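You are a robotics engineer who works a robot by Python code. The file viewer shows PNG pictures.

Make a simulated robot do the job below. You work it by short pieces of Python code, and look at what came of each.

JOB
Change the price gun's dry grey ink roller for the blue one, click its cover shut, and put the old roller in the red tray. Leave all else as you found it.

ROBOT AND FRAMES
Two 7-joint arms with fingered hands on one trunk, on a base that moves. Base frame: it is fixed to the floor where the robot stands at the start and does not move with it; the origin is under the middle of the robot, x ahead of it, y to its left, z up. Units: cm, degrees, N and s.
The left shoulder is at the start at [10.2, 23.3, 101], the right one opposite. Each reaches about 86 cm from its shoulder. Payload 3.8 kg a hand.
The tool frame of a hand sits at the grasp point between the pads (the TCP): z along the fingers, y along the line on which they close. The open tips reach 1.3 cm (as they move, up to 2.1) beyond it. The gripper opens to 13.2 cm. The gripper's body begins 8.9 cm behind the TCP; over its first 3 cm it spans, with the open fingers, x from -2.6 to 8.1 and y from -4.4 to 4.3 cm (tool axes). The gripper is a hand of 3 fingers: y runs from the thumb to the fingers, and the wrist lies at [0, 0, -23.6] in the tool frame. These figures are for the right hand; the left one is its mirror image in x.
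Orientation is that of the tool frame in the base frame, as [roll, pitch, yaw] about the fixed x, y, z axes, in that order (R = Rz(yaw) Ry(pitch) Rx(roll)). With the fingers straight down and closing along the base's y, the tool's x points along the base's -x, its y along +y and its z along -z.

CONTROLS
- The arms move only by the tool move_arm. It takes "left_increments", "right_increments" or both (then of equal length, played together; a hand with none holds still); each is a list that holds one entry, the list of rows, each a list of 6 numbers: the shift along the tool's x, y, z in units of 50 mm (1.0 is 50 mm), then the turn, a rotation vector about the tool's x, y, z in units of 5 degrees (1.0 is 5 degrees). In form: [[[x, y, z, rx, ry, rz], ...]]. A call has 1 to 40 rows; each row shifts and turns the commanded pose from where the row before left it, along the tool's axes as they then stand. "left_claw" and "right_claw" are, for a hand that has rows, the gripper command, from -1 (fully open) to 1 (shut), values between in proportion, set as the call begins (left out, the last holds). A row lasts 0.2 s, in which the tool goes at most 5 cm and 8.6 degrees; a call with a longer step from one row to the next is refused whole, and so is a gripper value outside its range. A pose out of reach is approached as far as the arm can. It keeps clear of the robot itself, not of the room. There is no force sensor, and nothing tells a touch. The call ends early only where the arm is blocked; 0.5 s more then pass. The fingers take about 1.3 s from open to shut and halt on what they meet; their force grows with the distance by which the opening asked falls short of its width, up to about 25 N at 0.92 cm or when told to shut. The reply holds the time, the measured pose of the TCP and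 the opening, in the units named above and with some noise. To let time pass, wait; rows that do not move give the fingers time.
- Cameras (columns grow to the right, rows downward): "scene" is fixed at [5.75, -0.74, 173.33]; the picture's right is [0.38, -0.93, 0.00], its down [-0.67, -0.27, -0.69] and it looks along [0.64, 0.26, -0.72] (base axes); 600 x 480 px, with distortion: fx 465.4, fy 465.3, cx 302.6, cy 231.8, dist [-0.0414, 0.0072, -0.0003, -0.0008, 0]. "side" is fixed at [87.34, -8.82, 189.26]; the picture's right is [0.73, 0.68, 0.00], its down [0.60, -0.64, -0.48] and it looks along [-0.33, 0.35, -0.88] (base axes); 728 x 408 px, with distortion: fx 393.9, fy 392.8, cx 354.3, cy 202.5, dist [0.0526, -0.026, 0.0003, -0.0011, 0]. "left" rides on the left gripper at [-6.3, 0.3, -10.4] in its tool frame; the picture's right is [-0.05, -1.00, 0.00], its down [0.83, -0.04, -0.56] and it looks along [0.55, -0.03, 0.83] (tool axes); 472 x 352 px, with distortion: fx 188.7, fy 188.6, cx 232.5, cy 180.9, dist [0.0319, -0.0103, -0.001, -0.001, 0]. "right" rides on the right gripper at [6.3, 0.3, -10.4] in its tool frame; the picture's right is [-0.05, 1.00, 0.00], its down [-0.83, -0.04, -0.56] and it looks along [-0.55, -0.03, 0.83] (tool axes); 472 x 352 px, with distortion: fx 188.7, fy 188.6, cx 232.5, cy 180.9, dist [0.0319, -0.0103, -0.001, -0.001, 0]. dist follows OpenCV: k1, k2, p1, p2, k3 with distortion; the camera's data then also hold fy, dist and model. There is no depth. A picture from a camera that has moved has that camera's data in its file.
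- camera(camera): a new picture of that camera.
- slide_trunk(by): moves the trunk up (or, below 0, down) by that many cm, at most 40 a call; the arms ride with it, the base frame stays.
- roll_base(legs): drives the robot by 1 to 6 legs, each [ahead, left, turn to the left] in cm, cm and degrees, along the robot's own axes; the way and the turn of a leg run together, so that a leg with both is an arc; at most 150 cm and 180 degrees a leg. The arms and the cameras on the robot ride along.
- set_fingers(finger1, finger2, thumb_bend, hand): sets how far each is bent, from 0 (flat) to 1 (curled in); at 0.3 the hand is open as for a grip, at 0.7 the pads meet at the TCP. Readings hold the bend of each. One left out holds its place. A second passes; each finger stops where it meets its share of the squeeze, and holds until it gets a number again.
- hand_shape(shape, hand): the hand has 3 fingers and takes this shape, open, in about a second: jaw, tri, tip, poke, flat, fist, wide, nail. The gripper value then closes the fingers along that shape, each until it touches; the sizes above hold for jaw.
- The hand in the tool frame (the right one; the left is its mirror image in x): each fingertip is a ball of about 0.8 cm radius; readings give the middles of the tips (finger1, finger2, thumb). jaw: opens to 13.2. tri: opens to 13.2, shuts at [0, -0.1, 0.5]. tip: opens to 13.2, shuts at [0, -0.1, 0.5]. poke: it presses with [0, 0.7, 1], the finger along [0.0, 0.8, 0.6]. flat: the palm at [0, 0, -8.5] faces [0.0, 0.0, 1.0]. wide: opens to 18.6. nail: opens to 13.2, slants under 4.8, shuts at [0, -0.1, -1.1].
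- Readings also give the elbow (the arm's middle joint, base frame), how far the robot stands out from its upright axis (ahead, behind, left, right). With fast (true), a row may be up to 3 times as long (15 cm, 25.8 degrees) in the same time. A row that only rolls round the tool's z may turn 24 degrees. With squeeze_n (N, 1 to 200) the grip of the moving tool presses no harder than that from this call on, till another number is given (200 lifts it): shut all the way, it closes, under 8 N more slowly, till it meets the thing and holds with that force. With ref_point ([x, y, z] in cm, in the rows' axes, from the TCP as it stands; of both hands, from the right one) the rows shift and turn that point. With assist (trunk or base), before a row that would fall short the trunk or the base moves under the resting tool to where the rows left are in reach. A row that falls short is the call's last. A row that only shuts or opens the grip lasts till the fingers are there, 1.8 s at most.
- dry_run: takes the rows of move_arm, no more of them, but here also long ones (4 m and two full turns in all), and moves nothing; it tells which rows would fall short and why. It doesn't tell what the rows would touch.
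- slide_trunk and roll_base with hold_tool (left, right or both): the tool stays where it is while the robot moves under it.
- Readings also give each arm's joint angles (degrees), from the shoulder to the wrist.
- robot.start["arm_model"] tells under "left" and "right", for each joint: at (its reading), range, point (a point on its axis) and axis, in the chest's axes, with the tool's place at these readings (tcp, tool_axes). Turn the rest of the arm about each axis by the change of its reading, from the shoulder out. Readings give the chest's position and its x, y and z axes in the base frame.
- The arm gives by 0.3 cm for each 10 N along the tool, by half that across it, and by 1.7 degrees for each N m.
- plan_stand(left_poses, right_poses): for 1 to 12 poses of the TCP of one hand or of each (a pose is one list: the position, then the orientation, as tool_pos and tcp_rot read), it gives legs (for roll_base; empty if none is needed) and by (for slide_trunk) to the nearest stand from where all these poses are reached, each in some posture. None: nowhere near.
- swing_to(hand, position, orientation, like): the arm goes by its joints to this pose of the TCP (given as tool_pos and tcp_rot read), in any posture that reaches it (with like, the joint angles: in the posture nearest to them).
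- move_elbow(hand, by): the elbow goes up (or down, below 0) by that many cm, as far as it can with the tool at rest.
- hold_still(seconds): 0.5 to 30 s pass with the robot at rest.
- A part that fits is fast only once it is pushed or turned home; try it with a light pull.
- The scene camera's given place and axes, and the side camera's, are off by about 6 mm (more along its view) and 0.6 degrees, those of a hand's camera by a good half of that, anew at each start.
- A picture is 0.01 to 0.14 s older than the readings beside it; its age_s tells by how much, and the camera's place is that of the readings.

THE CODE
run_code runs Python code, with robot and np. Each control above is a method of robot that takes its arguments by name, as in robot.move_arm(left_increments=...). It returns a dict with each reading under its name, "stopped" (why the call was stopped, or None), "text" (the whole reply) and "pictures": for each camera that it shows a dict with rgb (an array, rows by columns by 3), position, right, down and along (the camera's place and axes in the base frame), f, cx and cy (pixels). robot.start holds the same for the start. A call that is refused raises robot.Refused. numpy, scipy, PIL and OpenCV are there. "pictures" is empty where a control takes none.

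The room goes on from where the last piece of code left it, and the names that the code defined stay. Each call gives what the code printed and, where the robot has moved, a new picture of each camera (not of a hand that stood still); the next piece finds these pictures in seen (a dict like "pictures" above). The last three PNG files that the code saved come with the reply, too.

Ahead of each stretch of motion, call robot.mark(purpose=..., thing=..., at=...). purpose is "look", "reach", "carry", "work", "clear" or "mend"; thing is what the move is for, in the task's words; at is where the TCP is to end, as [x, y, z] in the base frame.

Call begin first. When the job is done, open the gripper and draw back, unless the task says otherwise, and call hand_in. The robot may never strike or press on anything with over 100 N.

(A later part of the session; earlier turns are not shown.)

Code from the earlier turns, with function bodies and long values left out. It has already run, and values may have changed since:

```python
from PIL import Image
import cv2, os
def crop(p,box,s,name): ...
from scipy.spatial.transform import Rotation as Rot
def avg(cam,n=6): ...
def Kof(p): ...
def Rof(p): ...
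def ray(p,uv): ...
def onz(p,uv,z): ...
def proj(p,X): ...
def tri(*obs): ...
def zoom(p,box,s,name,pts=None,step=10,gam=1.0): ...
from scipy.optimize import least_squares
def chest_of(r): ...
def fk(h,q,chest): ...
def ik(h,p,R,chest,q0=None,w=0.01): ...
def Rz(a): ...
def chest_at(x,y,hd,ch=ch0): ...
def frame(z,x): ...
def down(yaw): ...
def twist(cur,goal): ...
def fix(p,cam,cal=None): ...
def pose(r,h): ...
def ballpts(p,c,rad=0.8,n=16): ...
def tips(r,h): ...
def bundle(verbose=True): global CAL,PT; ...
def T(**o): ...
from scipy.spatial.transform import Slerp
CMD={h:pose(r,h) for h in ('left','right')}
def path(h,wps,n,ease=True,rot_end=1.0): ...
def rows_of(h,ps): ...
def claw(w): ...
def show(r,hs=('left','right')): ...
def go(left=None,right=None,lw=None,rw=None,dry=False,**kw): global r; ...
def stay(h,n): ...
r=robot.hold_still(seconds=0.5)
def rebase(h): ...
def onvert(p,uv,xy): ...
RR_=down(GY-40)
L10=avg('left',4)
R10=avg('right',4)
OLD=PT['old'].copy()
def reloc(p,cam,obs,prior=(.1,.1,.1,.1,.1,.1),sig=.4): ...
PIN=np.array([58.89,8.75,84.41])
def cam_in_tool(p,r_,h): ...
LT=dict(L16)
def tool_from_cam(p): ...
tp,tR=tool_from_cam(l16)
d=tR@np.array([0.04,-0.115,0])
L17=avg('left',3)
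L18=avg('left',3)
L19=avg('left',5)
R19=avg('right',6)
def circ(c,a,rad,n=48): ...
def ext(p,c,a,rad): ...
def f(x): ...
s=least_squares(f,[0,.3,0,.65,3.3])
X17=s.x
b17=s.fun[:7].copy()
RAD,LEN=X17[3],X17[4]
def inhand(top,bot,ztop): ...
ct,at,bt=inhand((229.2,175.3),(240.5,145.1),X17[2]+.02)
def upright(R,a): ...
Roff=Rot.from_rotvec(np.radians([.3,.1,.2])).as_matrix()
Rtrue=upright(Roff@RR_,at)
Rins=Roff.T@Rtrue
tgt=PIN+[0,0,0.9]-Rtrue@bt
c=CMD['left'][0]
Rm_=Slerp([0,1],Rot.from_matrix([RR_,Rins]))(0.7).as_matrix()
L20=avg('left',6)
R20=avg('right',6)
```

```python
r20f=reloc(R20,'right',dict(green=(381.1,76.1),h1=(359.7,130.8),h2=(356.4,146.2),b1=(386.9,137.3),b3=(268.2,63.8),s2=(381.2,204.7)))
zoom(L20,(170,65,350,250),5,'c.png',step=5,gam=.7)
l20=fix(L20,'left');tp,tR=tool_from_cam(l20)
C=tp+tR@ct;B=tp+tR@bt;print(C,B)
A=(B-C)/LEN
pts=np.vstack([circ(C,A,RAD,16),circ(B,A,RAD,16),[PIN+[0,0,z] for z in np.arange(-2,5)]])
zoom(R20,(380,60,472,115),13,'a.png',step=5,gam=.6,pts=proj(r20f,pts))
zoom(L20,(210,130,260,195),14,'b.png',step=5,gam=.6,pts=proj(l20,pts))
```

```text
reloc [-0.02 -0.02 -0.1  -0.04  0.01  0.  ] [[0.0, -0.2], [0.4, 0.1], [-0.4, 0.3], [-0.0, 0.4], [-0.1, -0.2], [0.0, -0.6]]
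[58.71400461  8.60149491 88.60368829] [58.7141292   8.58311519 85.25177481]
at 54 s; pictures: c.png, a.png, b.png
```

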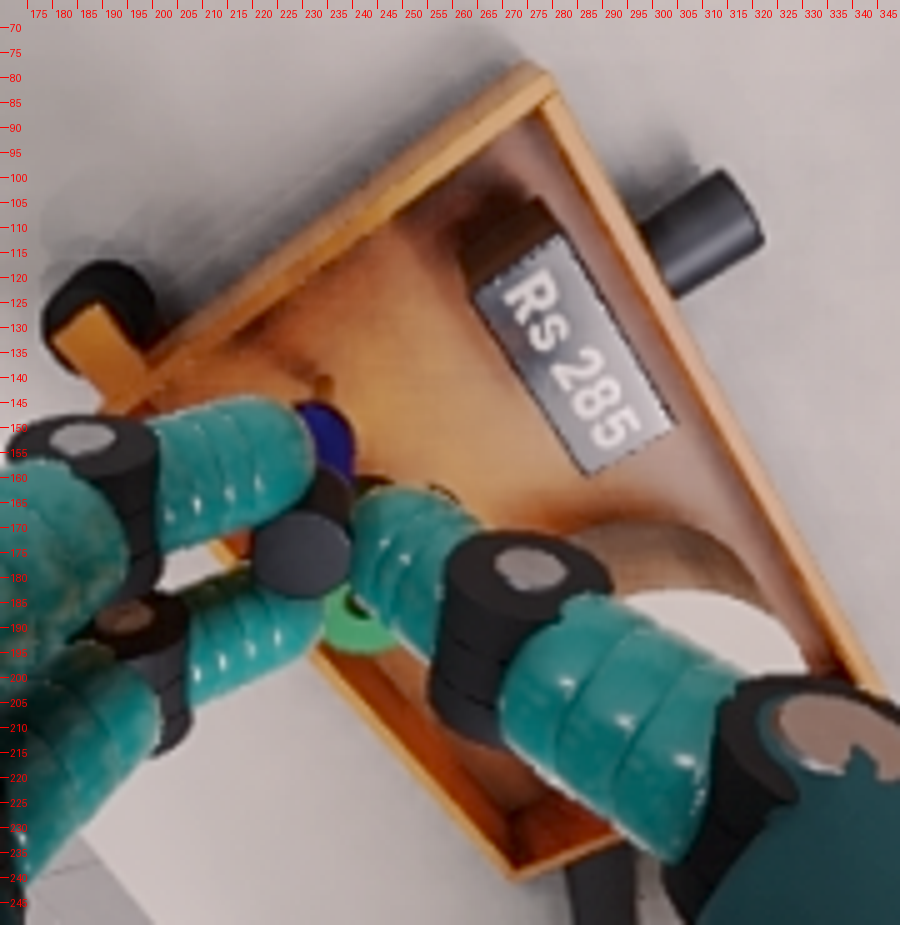

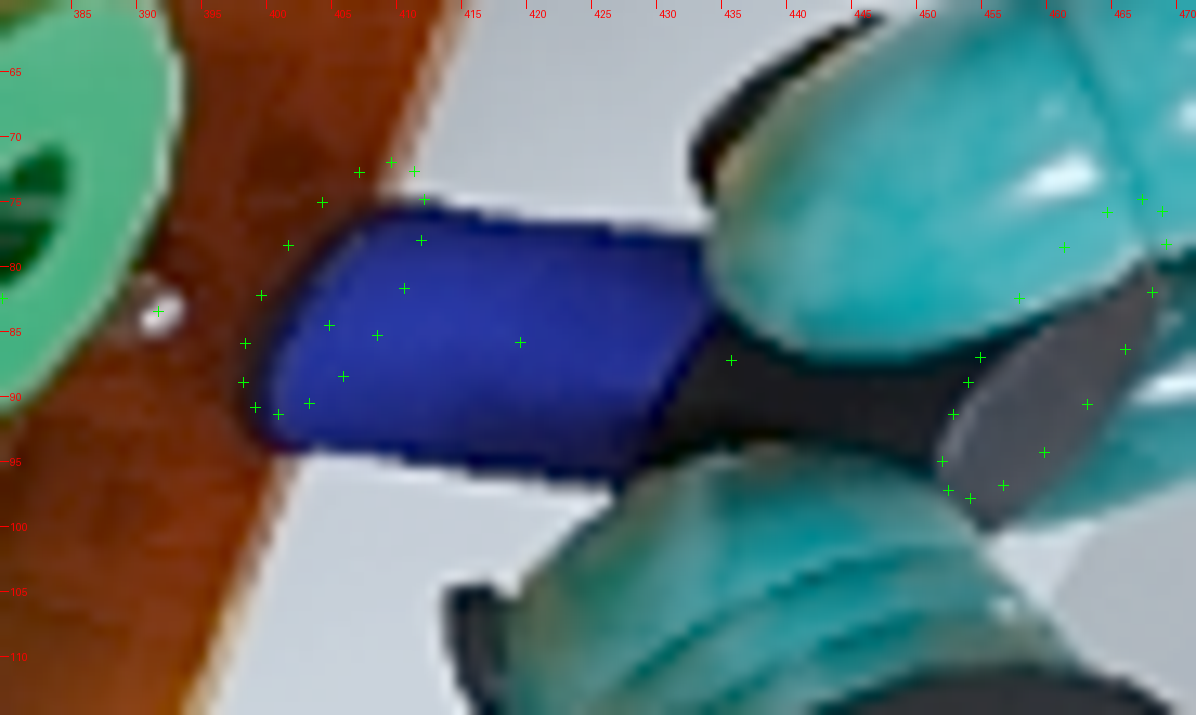

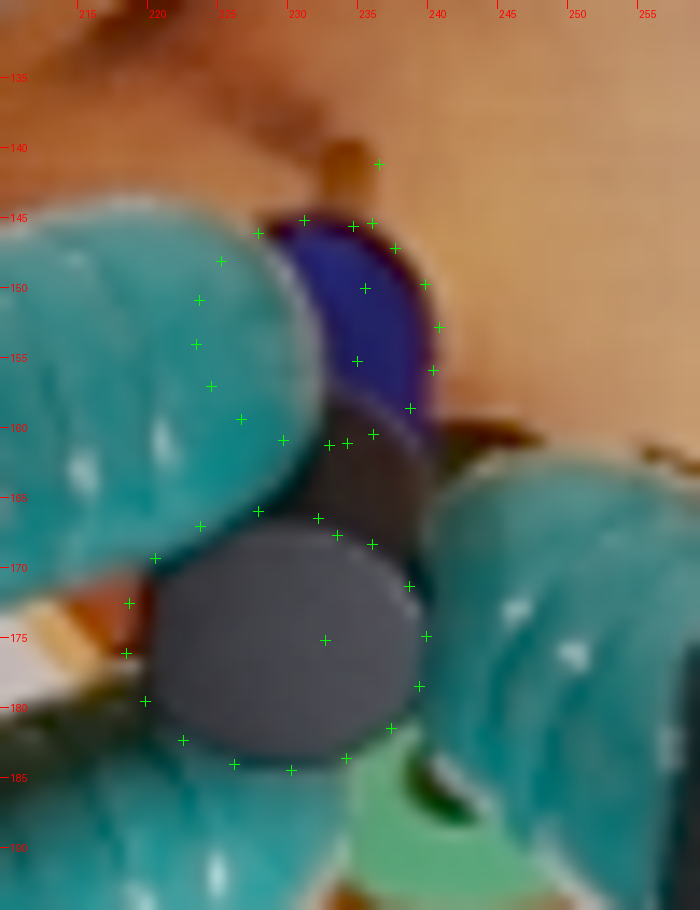

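```python
l20=reloc(L20,'left',dict(b1=(278.8,80.3),b3=(272.3,241),h1=(287.3,159.8),h2=(305,149.5)),prior=(.2,.2,.2,.1,.1,.1))
tp,tR=tool_from_cam(l20)
ct,at,bt=inhand((229.7,175.4),(240.7,145.0),X17[2]+.02)
C=tp+tR@ct;B=tp+tR@bt;print(tp,'top',C,'bottom',B)
l10=reloc(L10,'left',dict(b1=(275.7,82.3),b3=(269.3,238.5),h1=(283.8,159.5),h2=(300.3,150)),prior=(.2,.2,.2,.1,.1,.1))
print('old top from L10',onz(l10,(230.3,159.2),85.79),' old bottom arc',onz(l10,(230.3,135.6),82.45)+0.68*RR_[:,0])
print('pin base from L20',onz(l20,(234.3,139.4),82.45)+0.18*RR_[:,0])
print('right cam: bottom',onvert(r20f,(405.4,84.4),B[:2]),'top',onvert(r20f,(460,89.4),C[:2]),'pin',onvert(r20f,(391.7,83.5),PIN[:2]))
print('tri bottom',tri((r20f,(405.4,84.4)),(l20,proj(l20,B)[0])),'tri top',tri((r20f,(460,89.4)),(l20,proj(l20,C)[0])))
print('tri pin tip/ base line', [ (z,onz(r20f,(391.7,83.5),z).round(2)) for z in (84.3,84.4,84.5)])
```

```text
reloc [ 0.14  0.02 -0.03 -0.01  0.01 -0.04] [[0.6, -0.2], [0.2, 0.0], [-0.3, -0.1], [-0.5, 0.3]]
[59.02123411  8.96650137 88.56332983] top [58.80466205  8.74685492 88.62824409] bottom [58.78265828  8.72290987 85.27643797]
reloc [-0.02 -0.01 -0.01  0.   -0.02  0.03] [[-0.1, 0.0], [0.2, -0.0], [-0.1, 0.3], [0.1, -0.2]]
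old top from L10 [58.88559563  8.67558344 85.79      ]  old bottom arc [58.88387788  8.59960563 82.45      ]
pin base from L20 [58.86292571  8.67699172 82.45      ]
right cam: bottom [58.78424732  8.74387803 85.38325566] top [58.80501795  8.7515213  88.68455792] pin [58.89023137  8.75301692 84.41444686]
tri bottom (array([58.75,  8.75, 85.36]), [0.0, 0.0]) tri top (array([58.78,  8.76, 88.67]), [0.0, 0.0])
tri pin tip/ base line [(84.3, array([58.7 ,  8.77, 84.3 ])), (84.4, array([58.87,  8.75, 84.4 ])), (84.5, array([59.03,  8.74, 84.5 ]))]
at 54 s; pictures: none, as the robot has not moved
```

```python
c=CMD['left'][0]+[0.08,-0.02,0];C0=c.copy()
robot.mark(purpose='work',thing='blue ink roller',at=(c+[0,0,-2.9]).tolist())
go([(c+[0,0,-z],Rins) for z in (.25,.55,.8,1.0,1.2,1.45)])
L21=avg('left',4);R21=avg('right',4);r21=r
zoom(L21,(190,105,300,205),8,'a.png',step=5,gam=.6);zoom(R21,(350,50,472,150),8,'b.png',step=5,gam=.7)
```

```text
left [59.26  8.95 87.21] [177.0, 0.9, -31.3] err [ 0.05 -0.02  0.06] [ 0.  -0.   0.1] w 0.47 [[-1.2, 1.02, 0.51], [1.16, 0.66, 0.56], [0.02, -0.95, 0.26]] elbow [33.09, -1.04, 115.77] q [108.5, 69.6, -82.9, 116.8, -83.7, 82.5, 42.3]
t 55.8 stopped None
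at 56 s; pictures: scene, left, side, a.png, b.png
```

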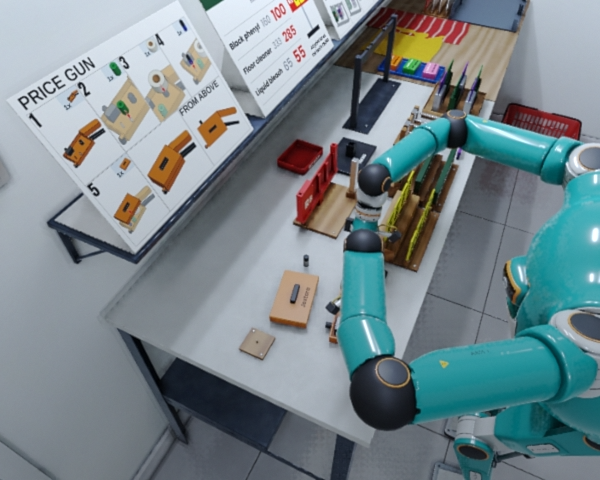

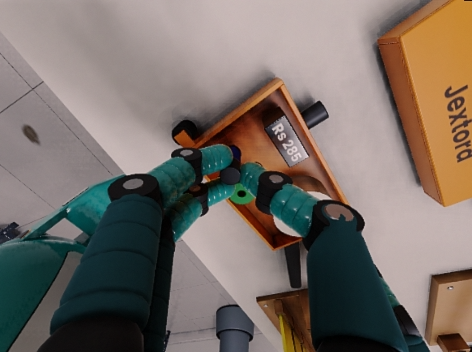

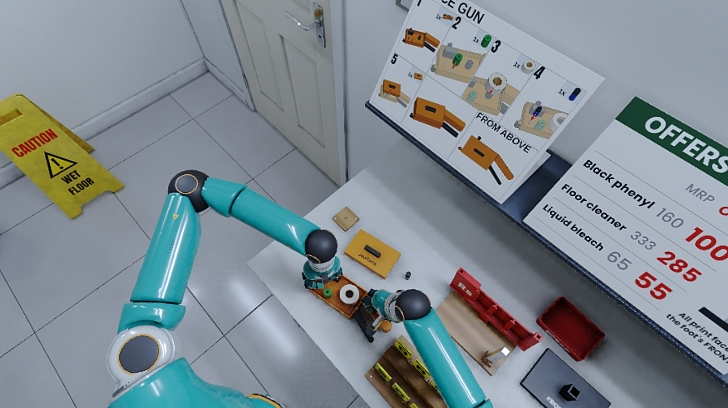

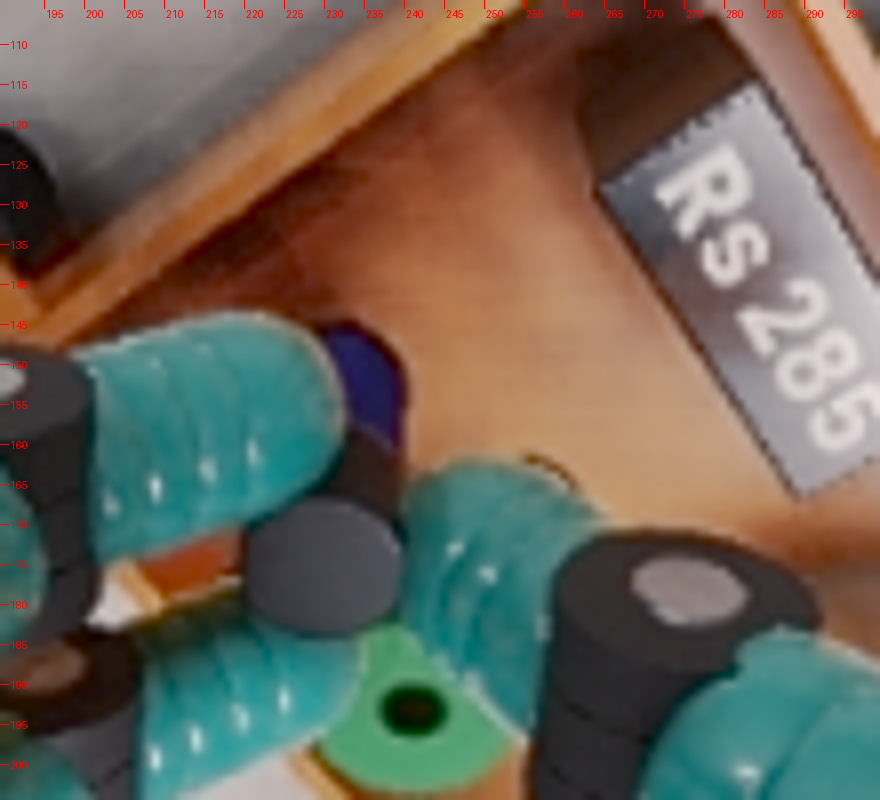

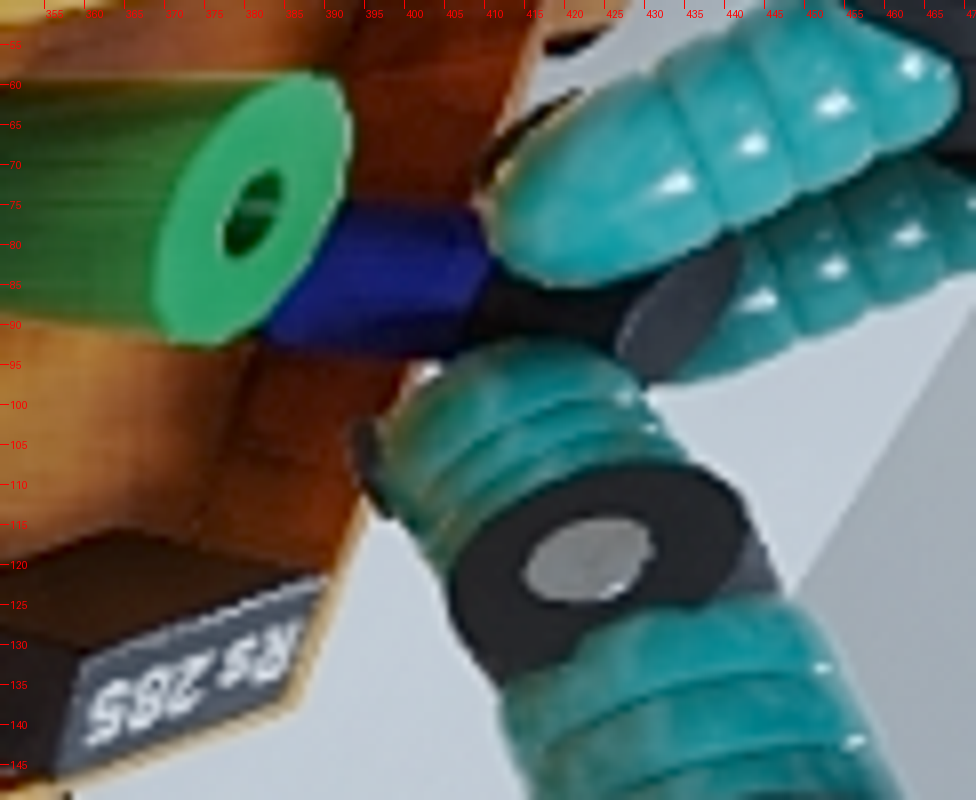

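```python
go([(C0+[0,0,-z],Rins) for z in (1.85,2.25,2.6,2.85,3.05,3.25)])
L22=avg('left',4);R22=avg('right',4);r22=r
zoom(L22,(190,105,300,205),8,'a.png',step=5,gam=.6);zoom(R22,(350,50,472,150),8,'b.png',step=5,gam=.7,pts=proj(r20f,circ(OLD,[0,0,1],RAD,12)))
```

```text
left [59.1   9.03 85.62] [177.4, 1.3, -31.3] err [-0.11  0.06  0.27] [0.6 0.1 0.1] w 0.49 [[-1.2, 1.02, 0.51], [1.16, 0.66, 0.56], [0.02, -0.95, 0.26]] elbow [32.9, -1.2, 114.82] q [106.8, 68.9, -83.7, 116.9, -86.2, 81.1, 42.9]
t 57.3 stopped None
at 57 s; pictures: scene, left, side, a.png, b.png
```

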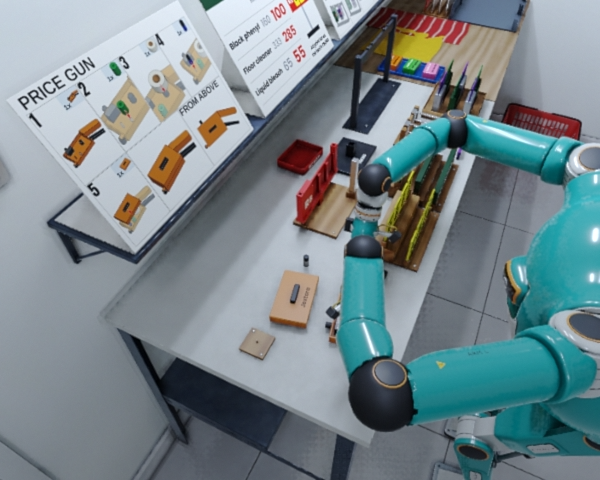

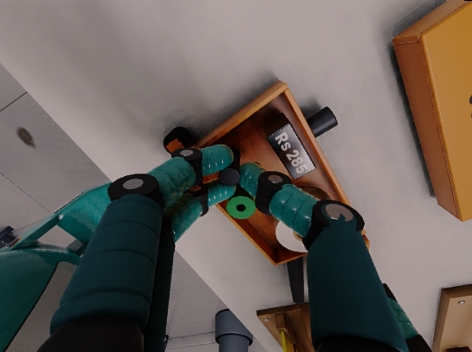

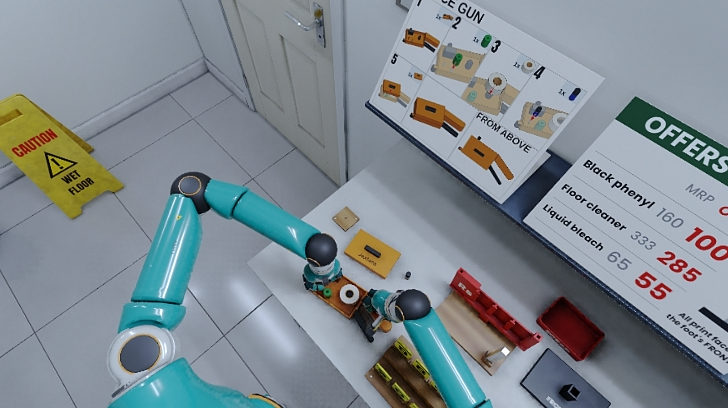

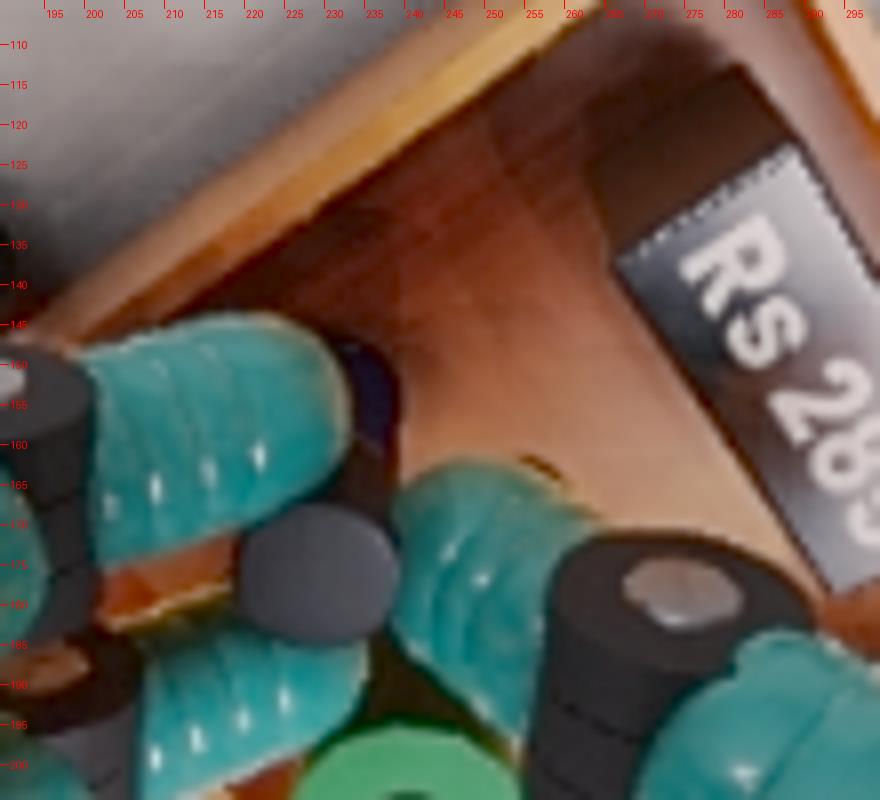

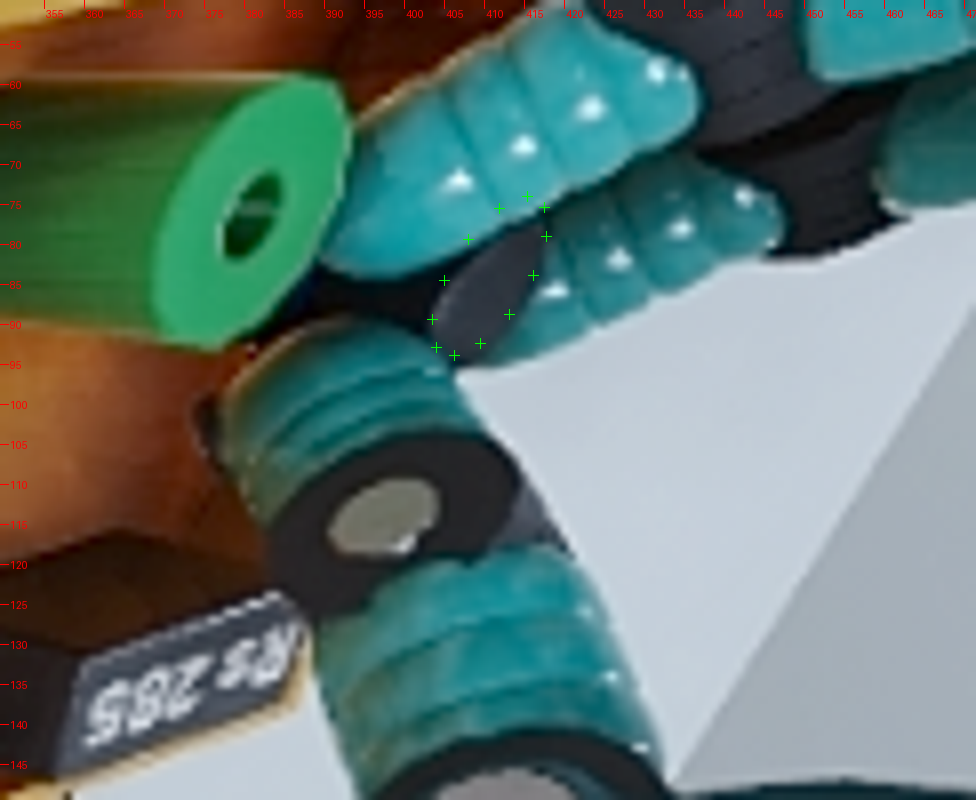

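```python
def shift(a,b,box):
    A=cv2.cvtColor(a['rgb'],cv2.COLOR_RGB2GRAY).astype(np.float32);B=cv2.cvtColor(b['rgb'],cv2.COLOR_RGB2GRAY).astype(np.float32)
    x0,y0,x1,y1=box;Tm=A[y0:y1,x0:x1]
    m=8;S=B[y0-m:y1+m,x0-m:x1+m];cc=cv2.matchTemplate(S,Tm,cv2.TM_CCOEFF_NORMED);_,_,_,(dx,dy)=cv2.minMaxLoc(cc)
    W=np.array([[1,0,x0+dx-m],[0,1,y0+dy-m]],np.float32)
    try: _,W=cv2.findTransformECC(Tm,B,W,cv2.MOTION_TRANSLATION,(3,60,1e-5),None,3)
    except cv2.error: pass
    return (W[:,2]-[x0,y0]).round(2)
def rep(tag):
    R_=avg('right',4);L_=avg('left',3)
    print(tag,'gun',shift(R22,R_,(335,55,385,95)),'finger',shift(R22,R_,(402,60,432,76)),'thumb',shift(R22,R_,(385,104,412,122)),'cap',shift(R22,R_,(398,84,414,94)),'| left: cap',shift(L22,L_,(218,165,240,187)),'head',shift(L22,L_,(268,125,300,175)))
    return R_,L_
go([(C0+[0,0,-z],Rins) for z in (3.37,3.47)]);R23,L23=rep('press')
go([(C0+[0,0,-z],Rins) for z in (3.2,3.0,2.9)]);R24,L24=rep('neutral')
```

```text
left [59.13  9.05 85.57] [177.4, 1.4, -31.3] err [-0.08  0.08  0.44] [0.7 0.2 0.1] w 0.51 [[-1.19, 1.03, 0.43], [1.16, 0.66, 0.56], [-0.04, -0.86, 0.34]] elbow [32.87, -0.8, 114.9] q [106.8, 68.9, -83.7, 116.9, -86.3, 81.1, 43.0]
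t 58.0 stopped None
press gun [-0.1   0.02] finger [-0.95 -0.06] thumb [-0.68 -0.5 ] cap [ 0.15 -0.09] | left: cap [-0.2   0.06] head [ 0.08 -0.11]
left [59.14  9.07 85.76] [177.3, 1.3, -31.3] err [-0.07  0.1   0.06] [0.5 0.2 0.1] w 0.41 [[-1.2, 0.94, 0.57], [1.16, 0.66, 0.56], [0.06, -1.02, 0.36]] elbow [33.01, -1.01, 115.2] q [106.9, 69.0, -83.5, 117.1, -86.0, 81.4, 43.1]
t 58.8 stopped None
neutral gun [-0.02 -0.06] finger [ 1.06 -0.5 ] thumb [ 0.84 -0.41] cap [ 0.62 -0.3 ] | left: cap [ 0.31 -0.22] head [ 0.28 -0.8 ]
at 59 s; pictures: scene, side
```

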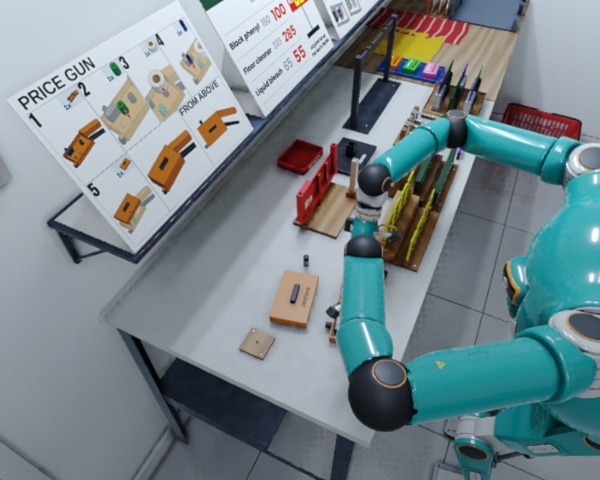

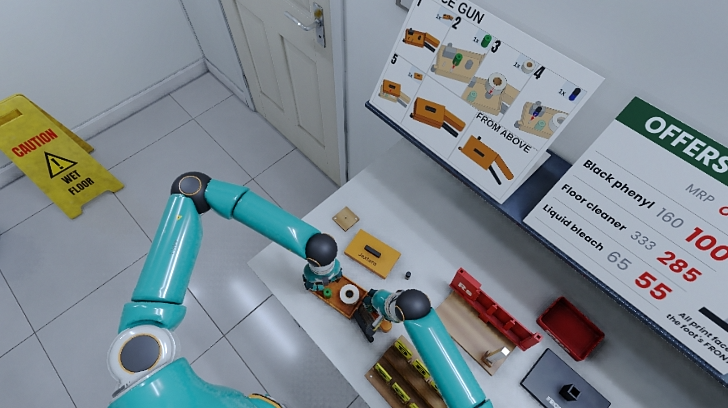

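```python
go([(C0+[0,0,-z],Rins) for z in (2.8,2.77)]);R25,L25=rep('pull')
def side_by_side(ps,box,s,name,gam=.5):
    ims=[]
    for p in ps:
        zoom(p,box,s,'tmp.png',step=5,gam=gam);ims.append(np.array(Image.open('tmp.png')))
    os.remove('tmp.png')
    n=len(ims);cols=2 if n>2 else n
    while len(ims)%cols: ims.append(ims[0]*0)
    Image.fromarray(np.vstack([np.hstack(ims[i:i+cols]) for i in range(0,len(ims),cols)])).save(name)
side_by_side([R10,R23,R24,R25],(385,68,430,102),14,'a.png')
```

```text
left [59.12  9.11 85.8 ] [177.3, 1.3, -31.3] err [-0.09  0.14 -0.03] [0.5 0.2 0.1] w 0.44 [[-1.2, 0.94, 0.57], [1.16, 0.66, 0.56], [0.06, -1.02, 0.36]] elbow [33.01, -1.01, 115.2] q [107.0, 69.0, -83.5, 117.0, -86.0, 81.4, 42.9]
t 59.4 stopped None
pull gun [ 0.03 -0.04] finger [ 2.47 -0.83] thumb [ 1.77 -0.11] cap [ 1.31 -0.23] | left: cap [ 0.36 -0.33] head [-0.11 -1.52]
at 59 s; pictures: scene, side, a.png
```

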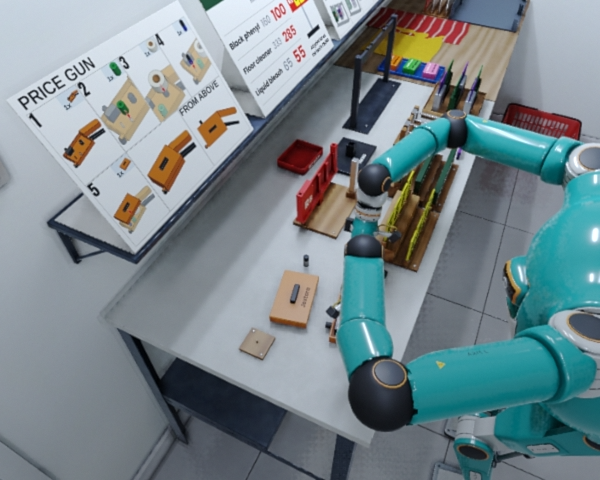

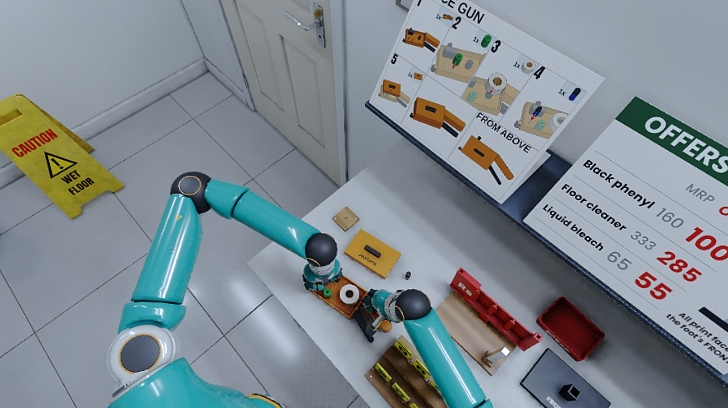

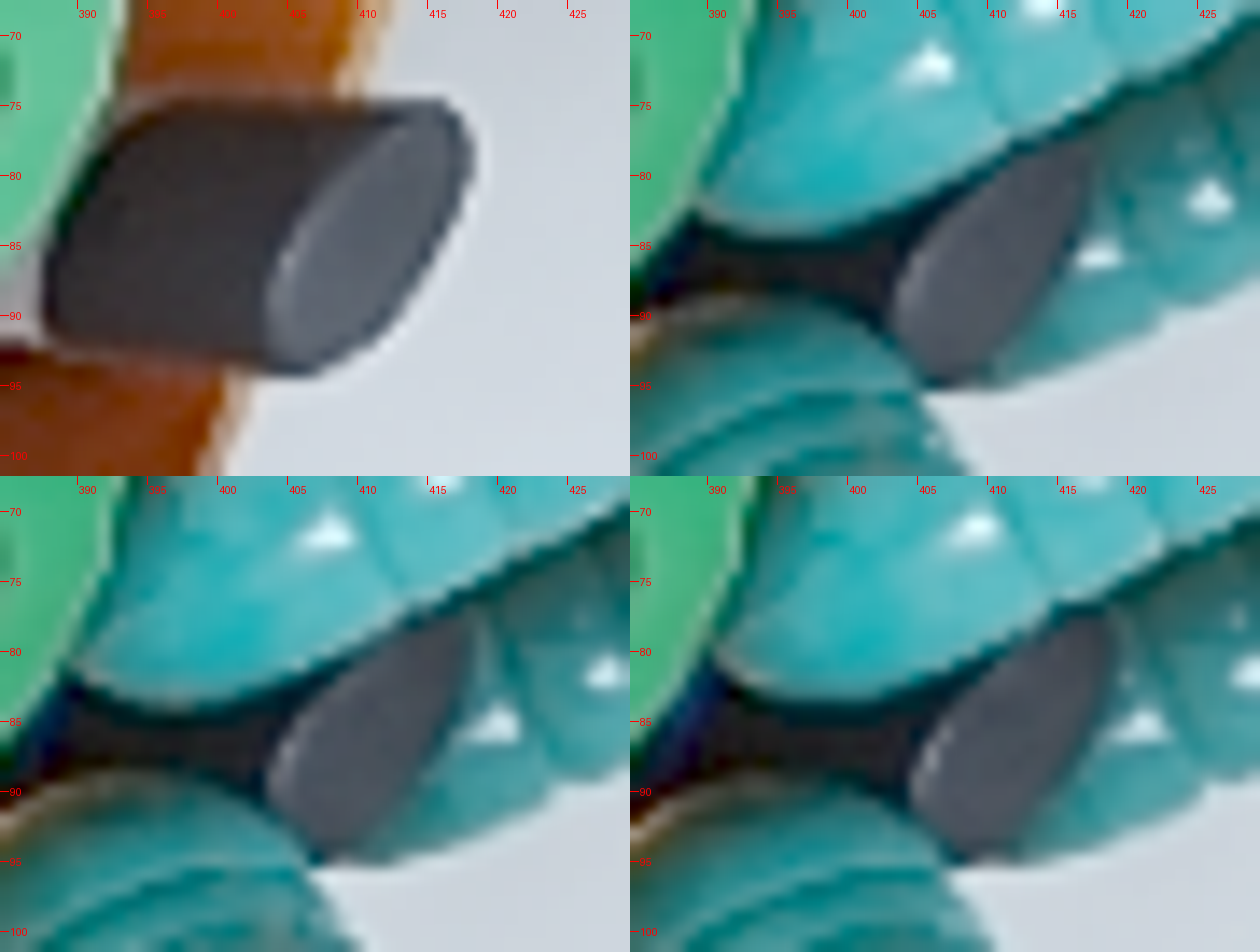

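```python
from scipy.ndimage import map_coordinates
def capedge(p):
    g=p['rgb'].astype(float).mean(2);out=[]
    for v in (85,86,87,88,89):
        us=np.arange(399,413,.05);pr=map_coordinates(g,[np.full_like(us,v),us],order=3)
        lo=pr[:30].mean();hi=np.median(pr[170:220]);i=np.argmax(pr>(lo+hi)/2);out.append(us[i])
    return round(float(np.mean(out)),2)
print('px/cm',proj(r20f,OLD+[.6,0,1])-proj(r20f,OLD+[.6,0,0]),proj(r20f,OLD+[.6,-1,1])-proj(r20f,OLD+[.6,-1,0]))
print([capedge(p) for p in (R10,R22,R23,R24,R25)])
go([(C0+[0,0,-2.68],Rins)]);R26,L26=rep('pull2');print(capedge(R26))
```

```text
px/cm [[15.23652945  1.29978897]] [[16.18521846  0.48056205]]
[403.99, 404.26, 404.07, 404.35, 405.4]
left [59.1   9.06 85.94] [177.3, 1.3, -31.3] err [-0.11  0.09  0.02] [0.5 0.2 0.1] w 0.44 [[-1.2, 0.94, 0.57], [1.16, 0.66, 0.56], [0.06, -1.02, 0.36]] elbow [33.18, -0.71, 115.14] q [107.1, 69.1, -83.4, 117.1, -85.8, 81.6, 43.0]
t 59.7 stopped None
pull2 gun [ 0.04 -0.06] finger [ 3.9  -0.34] thumb [3.28 0.48] cap [2.84 0.22] | left: cap [ 0.36 -0.35] head [-0.5  -1.48]
407.24
at 60 s; pictures: scene, side
```

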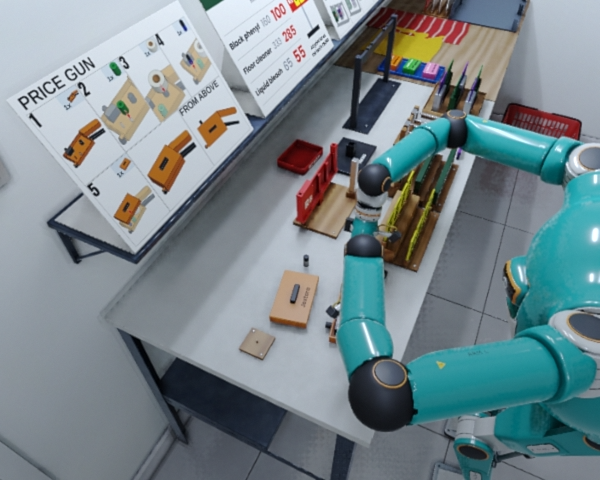

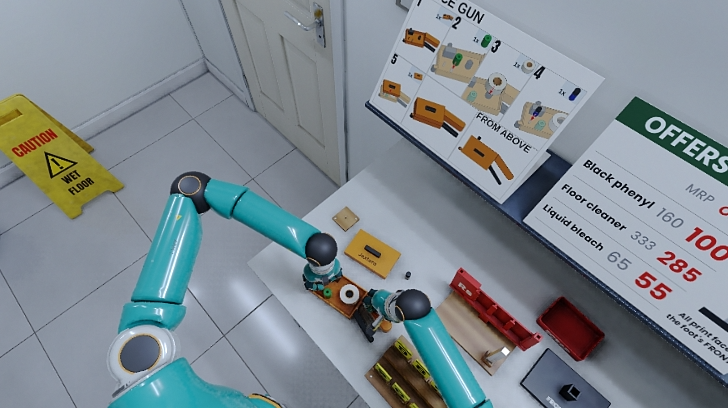

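```python
C1=C0+[-0.03,-0.06,0]
robot.mark(purpose='work',thing='blue ink roller',at=(C1+[0,0,-.55]).tolist())
go([(C1+[0,0,-z],Rins) for z in (2.35,1.8,1.2,.75,.55)])
L27=avg('left',6);R27=avg('right',6);r27=r
zoom(L27,(200,105,310,205),9,'a.png',step=5,gam=.6);zoom(R27,(380,60,472,115),13,'b.png',step=5,gam=.6,pts=proj(r20f,[PIN+[0,0,z] for z in np.arange(-2,5,.5)]))
print(shift(R20,R27,(335,55,385,95)),shift(L20,L27,(268,118,300,158)))
```

```text
left [59.2   8.93 88.19] [177.3, 1.3, -31.3] err [0.02 0.02 0.14] [0.5 0.2 0.1] w 0.44 [[-1.2, 0.94, 0.57], [1.16, 0.66, 0.56], [0.06, -1.02, 0.36]] elbow [32.67, -1.16, 115.96] q [108.9, 69.9, -81.9, 117.3, -83.4, 83.7, 42.8]
t 61.1 stopped None
[-0.06  0.13] [1.18 1.21]
at 61 s; pictures: scene, left, side, a.png, b.png
```

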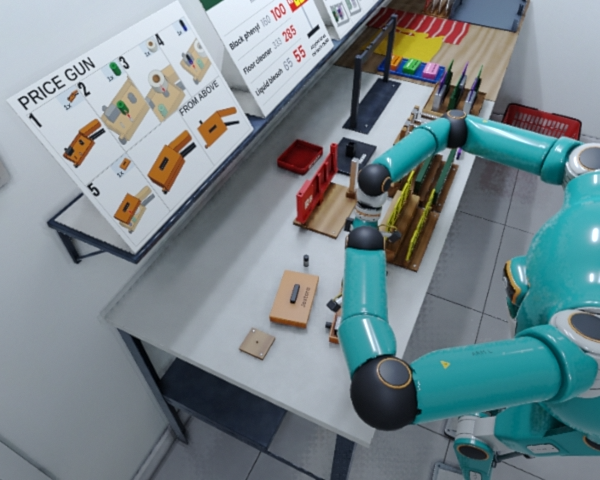

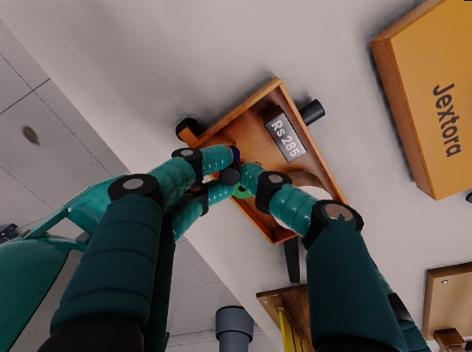

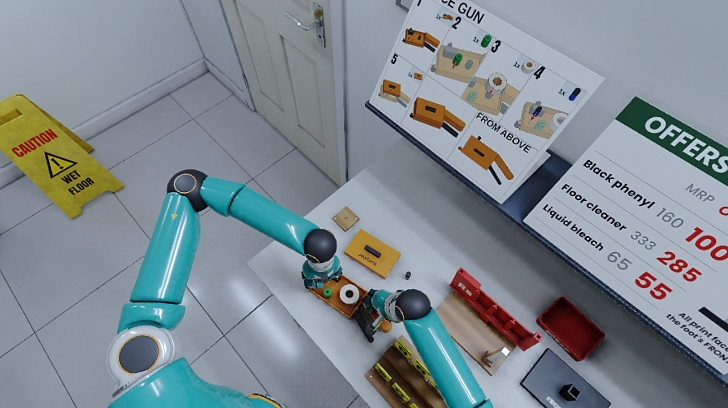

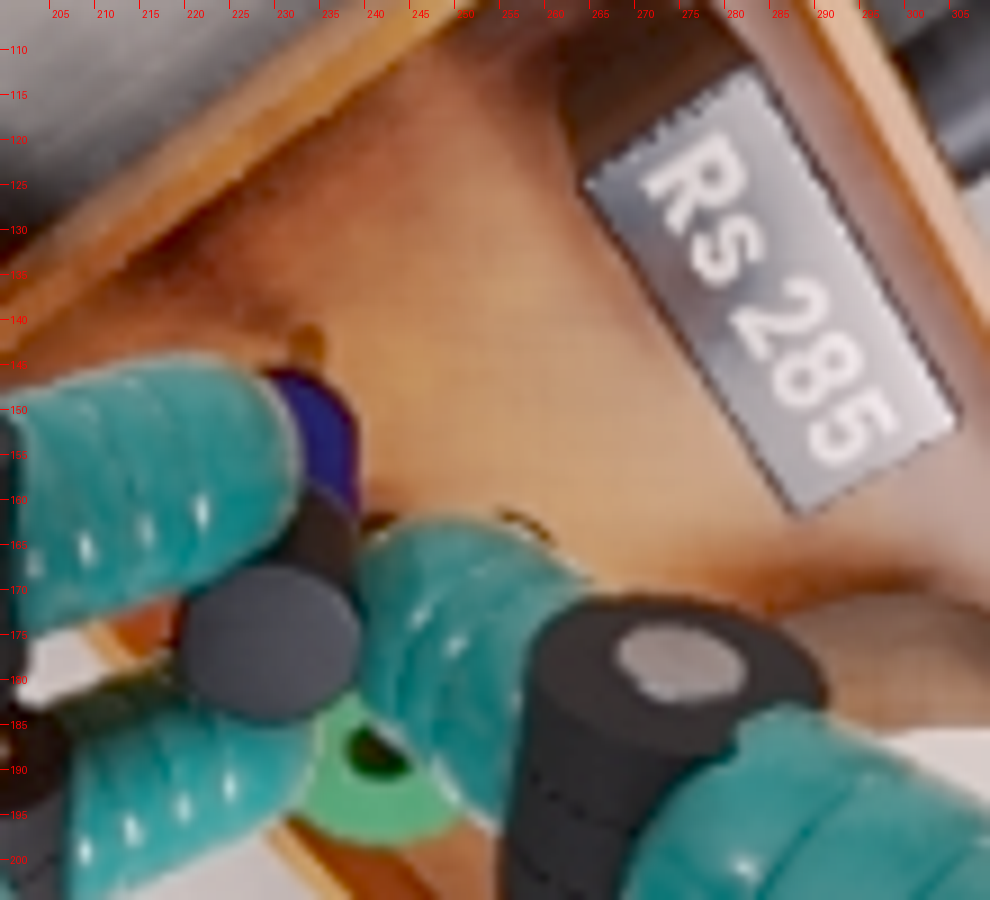

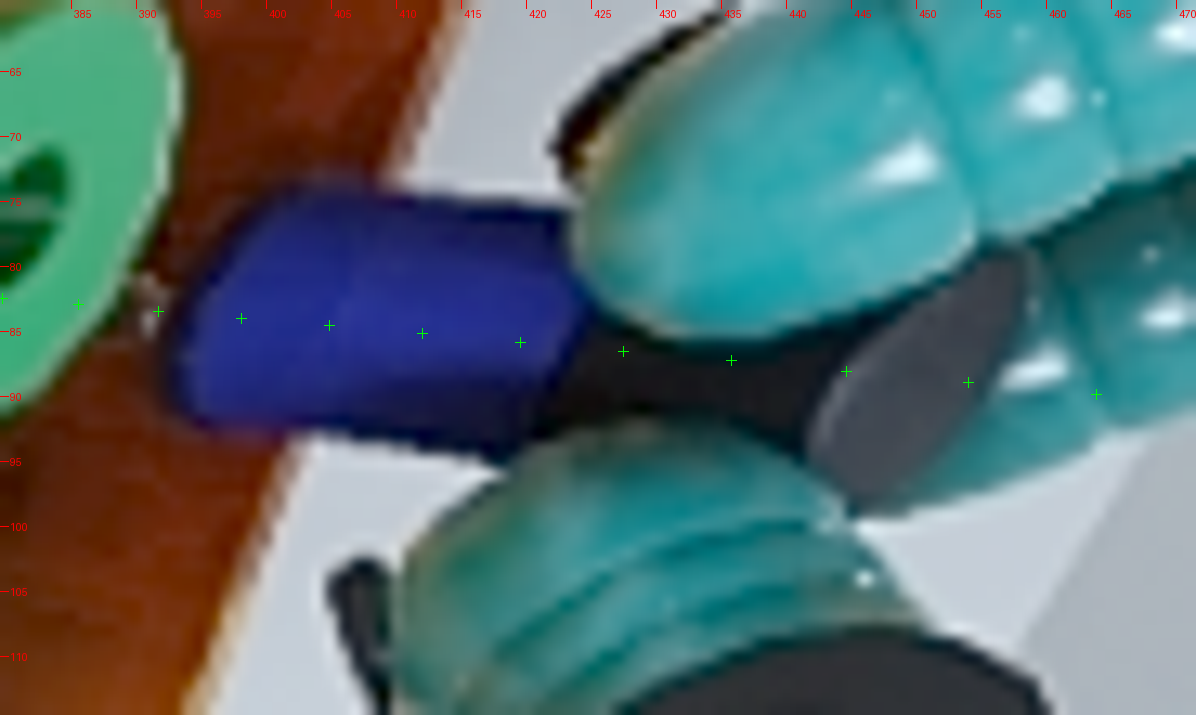

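```python
l27=reloc(L27,'left',dict(h1=(288.7,162.2),h2=(306.4,151.5)),prior=(.2,.2,.2,.1,.1,.1))
tp,tR=tool_from_cam(l27)
ct,at,bt=inhand((229.5,176.2),(239.6,145.4),X17[2]-.02)
C=tp+tR@ct;B=tp+tR@bt;print(tp,'top',C,'bottom',B)
print('pin base from L27',onz(l27,(233.7,140.6),82.45)+0.18*RR_[:,0])
print('tri bottom',tri((r20f,(399.3,82.9)),(l27,proj(l27,B)[0])),'tri top',tri((r20f,(450,88.6)),(l27,proj(l27,C)[0])))
```

```text
reloc [-0.06 -0.09 -0.01 -0.01  0.   -0.  ] [[-0.2, -0.2], [0.2, 0.2]]
[59.08994107  8.89904111 88.01373361] top [58.90054771  8.65328163 88.11669062] bottom [58.82109929  8.6012126  84.76607299]
pin base from L27 [58.82957021  8.67873523 82.45      ]
tri bottom (array([58.77,  8.66, 84.9 ]), [0.02, 0.02]) tri top (array([58.86,  8.72, 88.2 ]), [0.04, 0.04])
at 61 s; pictures: none, as the robot has not moved
```

```python
w=np.array([-0.08,-0.06,-3.35]);w/=np.linalg.norm(w);ax=np.cross(w,[0,0,-1.])
Rins2=Rot.from_rotvec(ax).as_matrix()@Rins
C2=C1+[-0.02,0.02,0]
robot.mark(purpose='work',thing='blue ink roller',at=(C2+[0,0,-2.92]).tolist())
go([(C2+[0,0,-z],Rins2) for z in (.6,.75,1.0,1.35,1.8,2.25,2.6,2.9,3.15,3.4,3.6,3.7,3.7)])
R28,L28=rep('press2');print(capedge(R28))
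side_by_side([R10,R28],(385,68,430,102),14,'a.png');zoom(L28,(190,115,300,215),8,'b.png',step=5,gam=.6)
```

```text
left [59.27  9.11 85.37] [178.6, 0.5, -31.3] err [0.11 0.18 0.47] [0.2 0.2 0.1] w 0.57 [[-1.25, 0.99, 0.38], [1.15, 0.7, 0.42], [0.05, -0.86, 0.29]] elbow [32.47, -1.42, 114.95] q [105.4, 69.8, -82.5, 117.8, -87.2, 80.0, 42.9]
t 63.8 stopped None
press2 gun [-0.07  0.  ] finger [-3.77  0.39] thumb [-1.49 -1.  ] cap [-0.18 -0.19] | left: cap [-0.95  0.89] head [0.15 0.39]
404.05
at 64 s; pictures: scene, left, side, a.png, b.png
```

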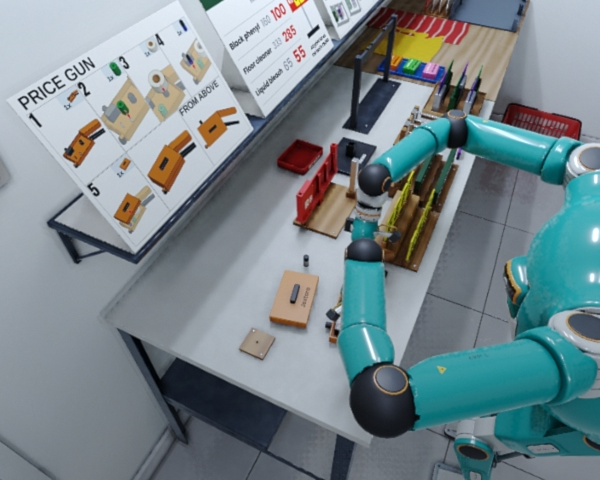

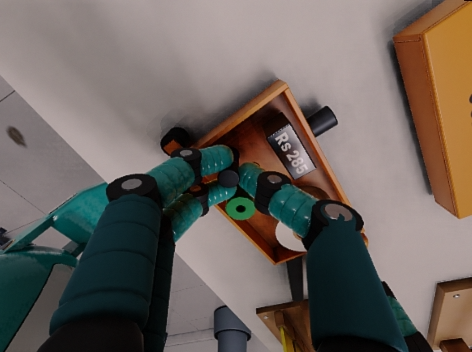

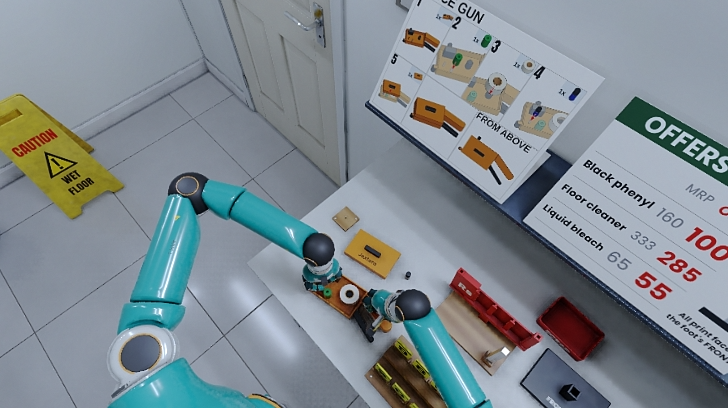

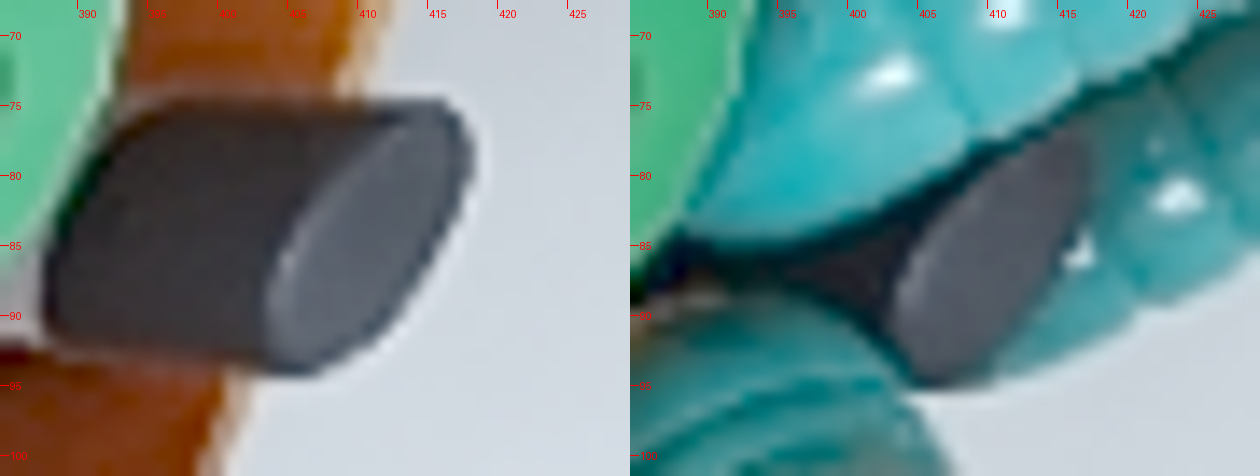

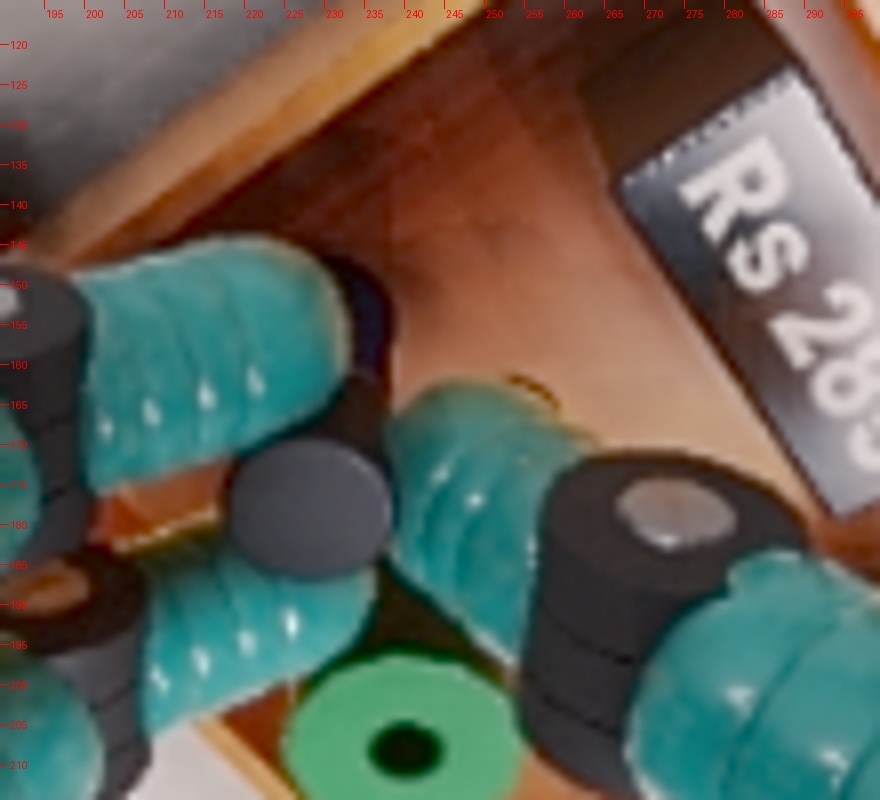

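```python
robot.mark(purpose='clear',thing='blue ink roller',at=(C2+[0,0,0.3]).tolist())
go([(C2+[0,0,-z],Rins2) for z in (3.45,3.2)])
go(stay('left',1),lw=1.7)
R29,L29=rep('released');print(capedge(R29))
side_by_side([R10,R29],(385,68,430,102),14,'a.png');zoom(L29,(190,115,300,215),8,'b.png',step=5,gam=.6)
```

```text
left [59.1   9.   85.47] [178.5, 0.5, -31.3] err [-0.06  0.07  0.07] [0.1 0.2 0.1] w 0.51 [[-1.25, 0.99, 0.38], [1.15, 0.7, 0.42], [0.05, -0.86, 0.29]] elbow [32.41, -1.7, 114.78] q [105.5, 70.0, -82.4, 118.0, -87.0, 80.2, 43.0]
t 64.7 stopped None
left [59.12  9.   85.44] [178.5, 0.5, -31.3] err [-0.04  0.07  0.04] [0.1 0.2 0.1] w 1.73 [[-1.25, 1.62, 0.56], [1.19, 1.78, 0.55], [0.0, -1.83, 0.4]] elbow [32.46, -1.26, 114.77] q [105.5, 69.9, -82.5, 118.0, -87.1, 80.1, 43.0]
t 66.2 stopped None
released gun [-0.03 -0.01] finger [-0.37 -9.25] thumb [-9.05  7.14] cap [7.94 4.33] | left: cap [-6.22 -1.32] head [ 0.98 -0.42]
404.07
at 66 s; pictures: scene, left, side, a.png, b.png
```

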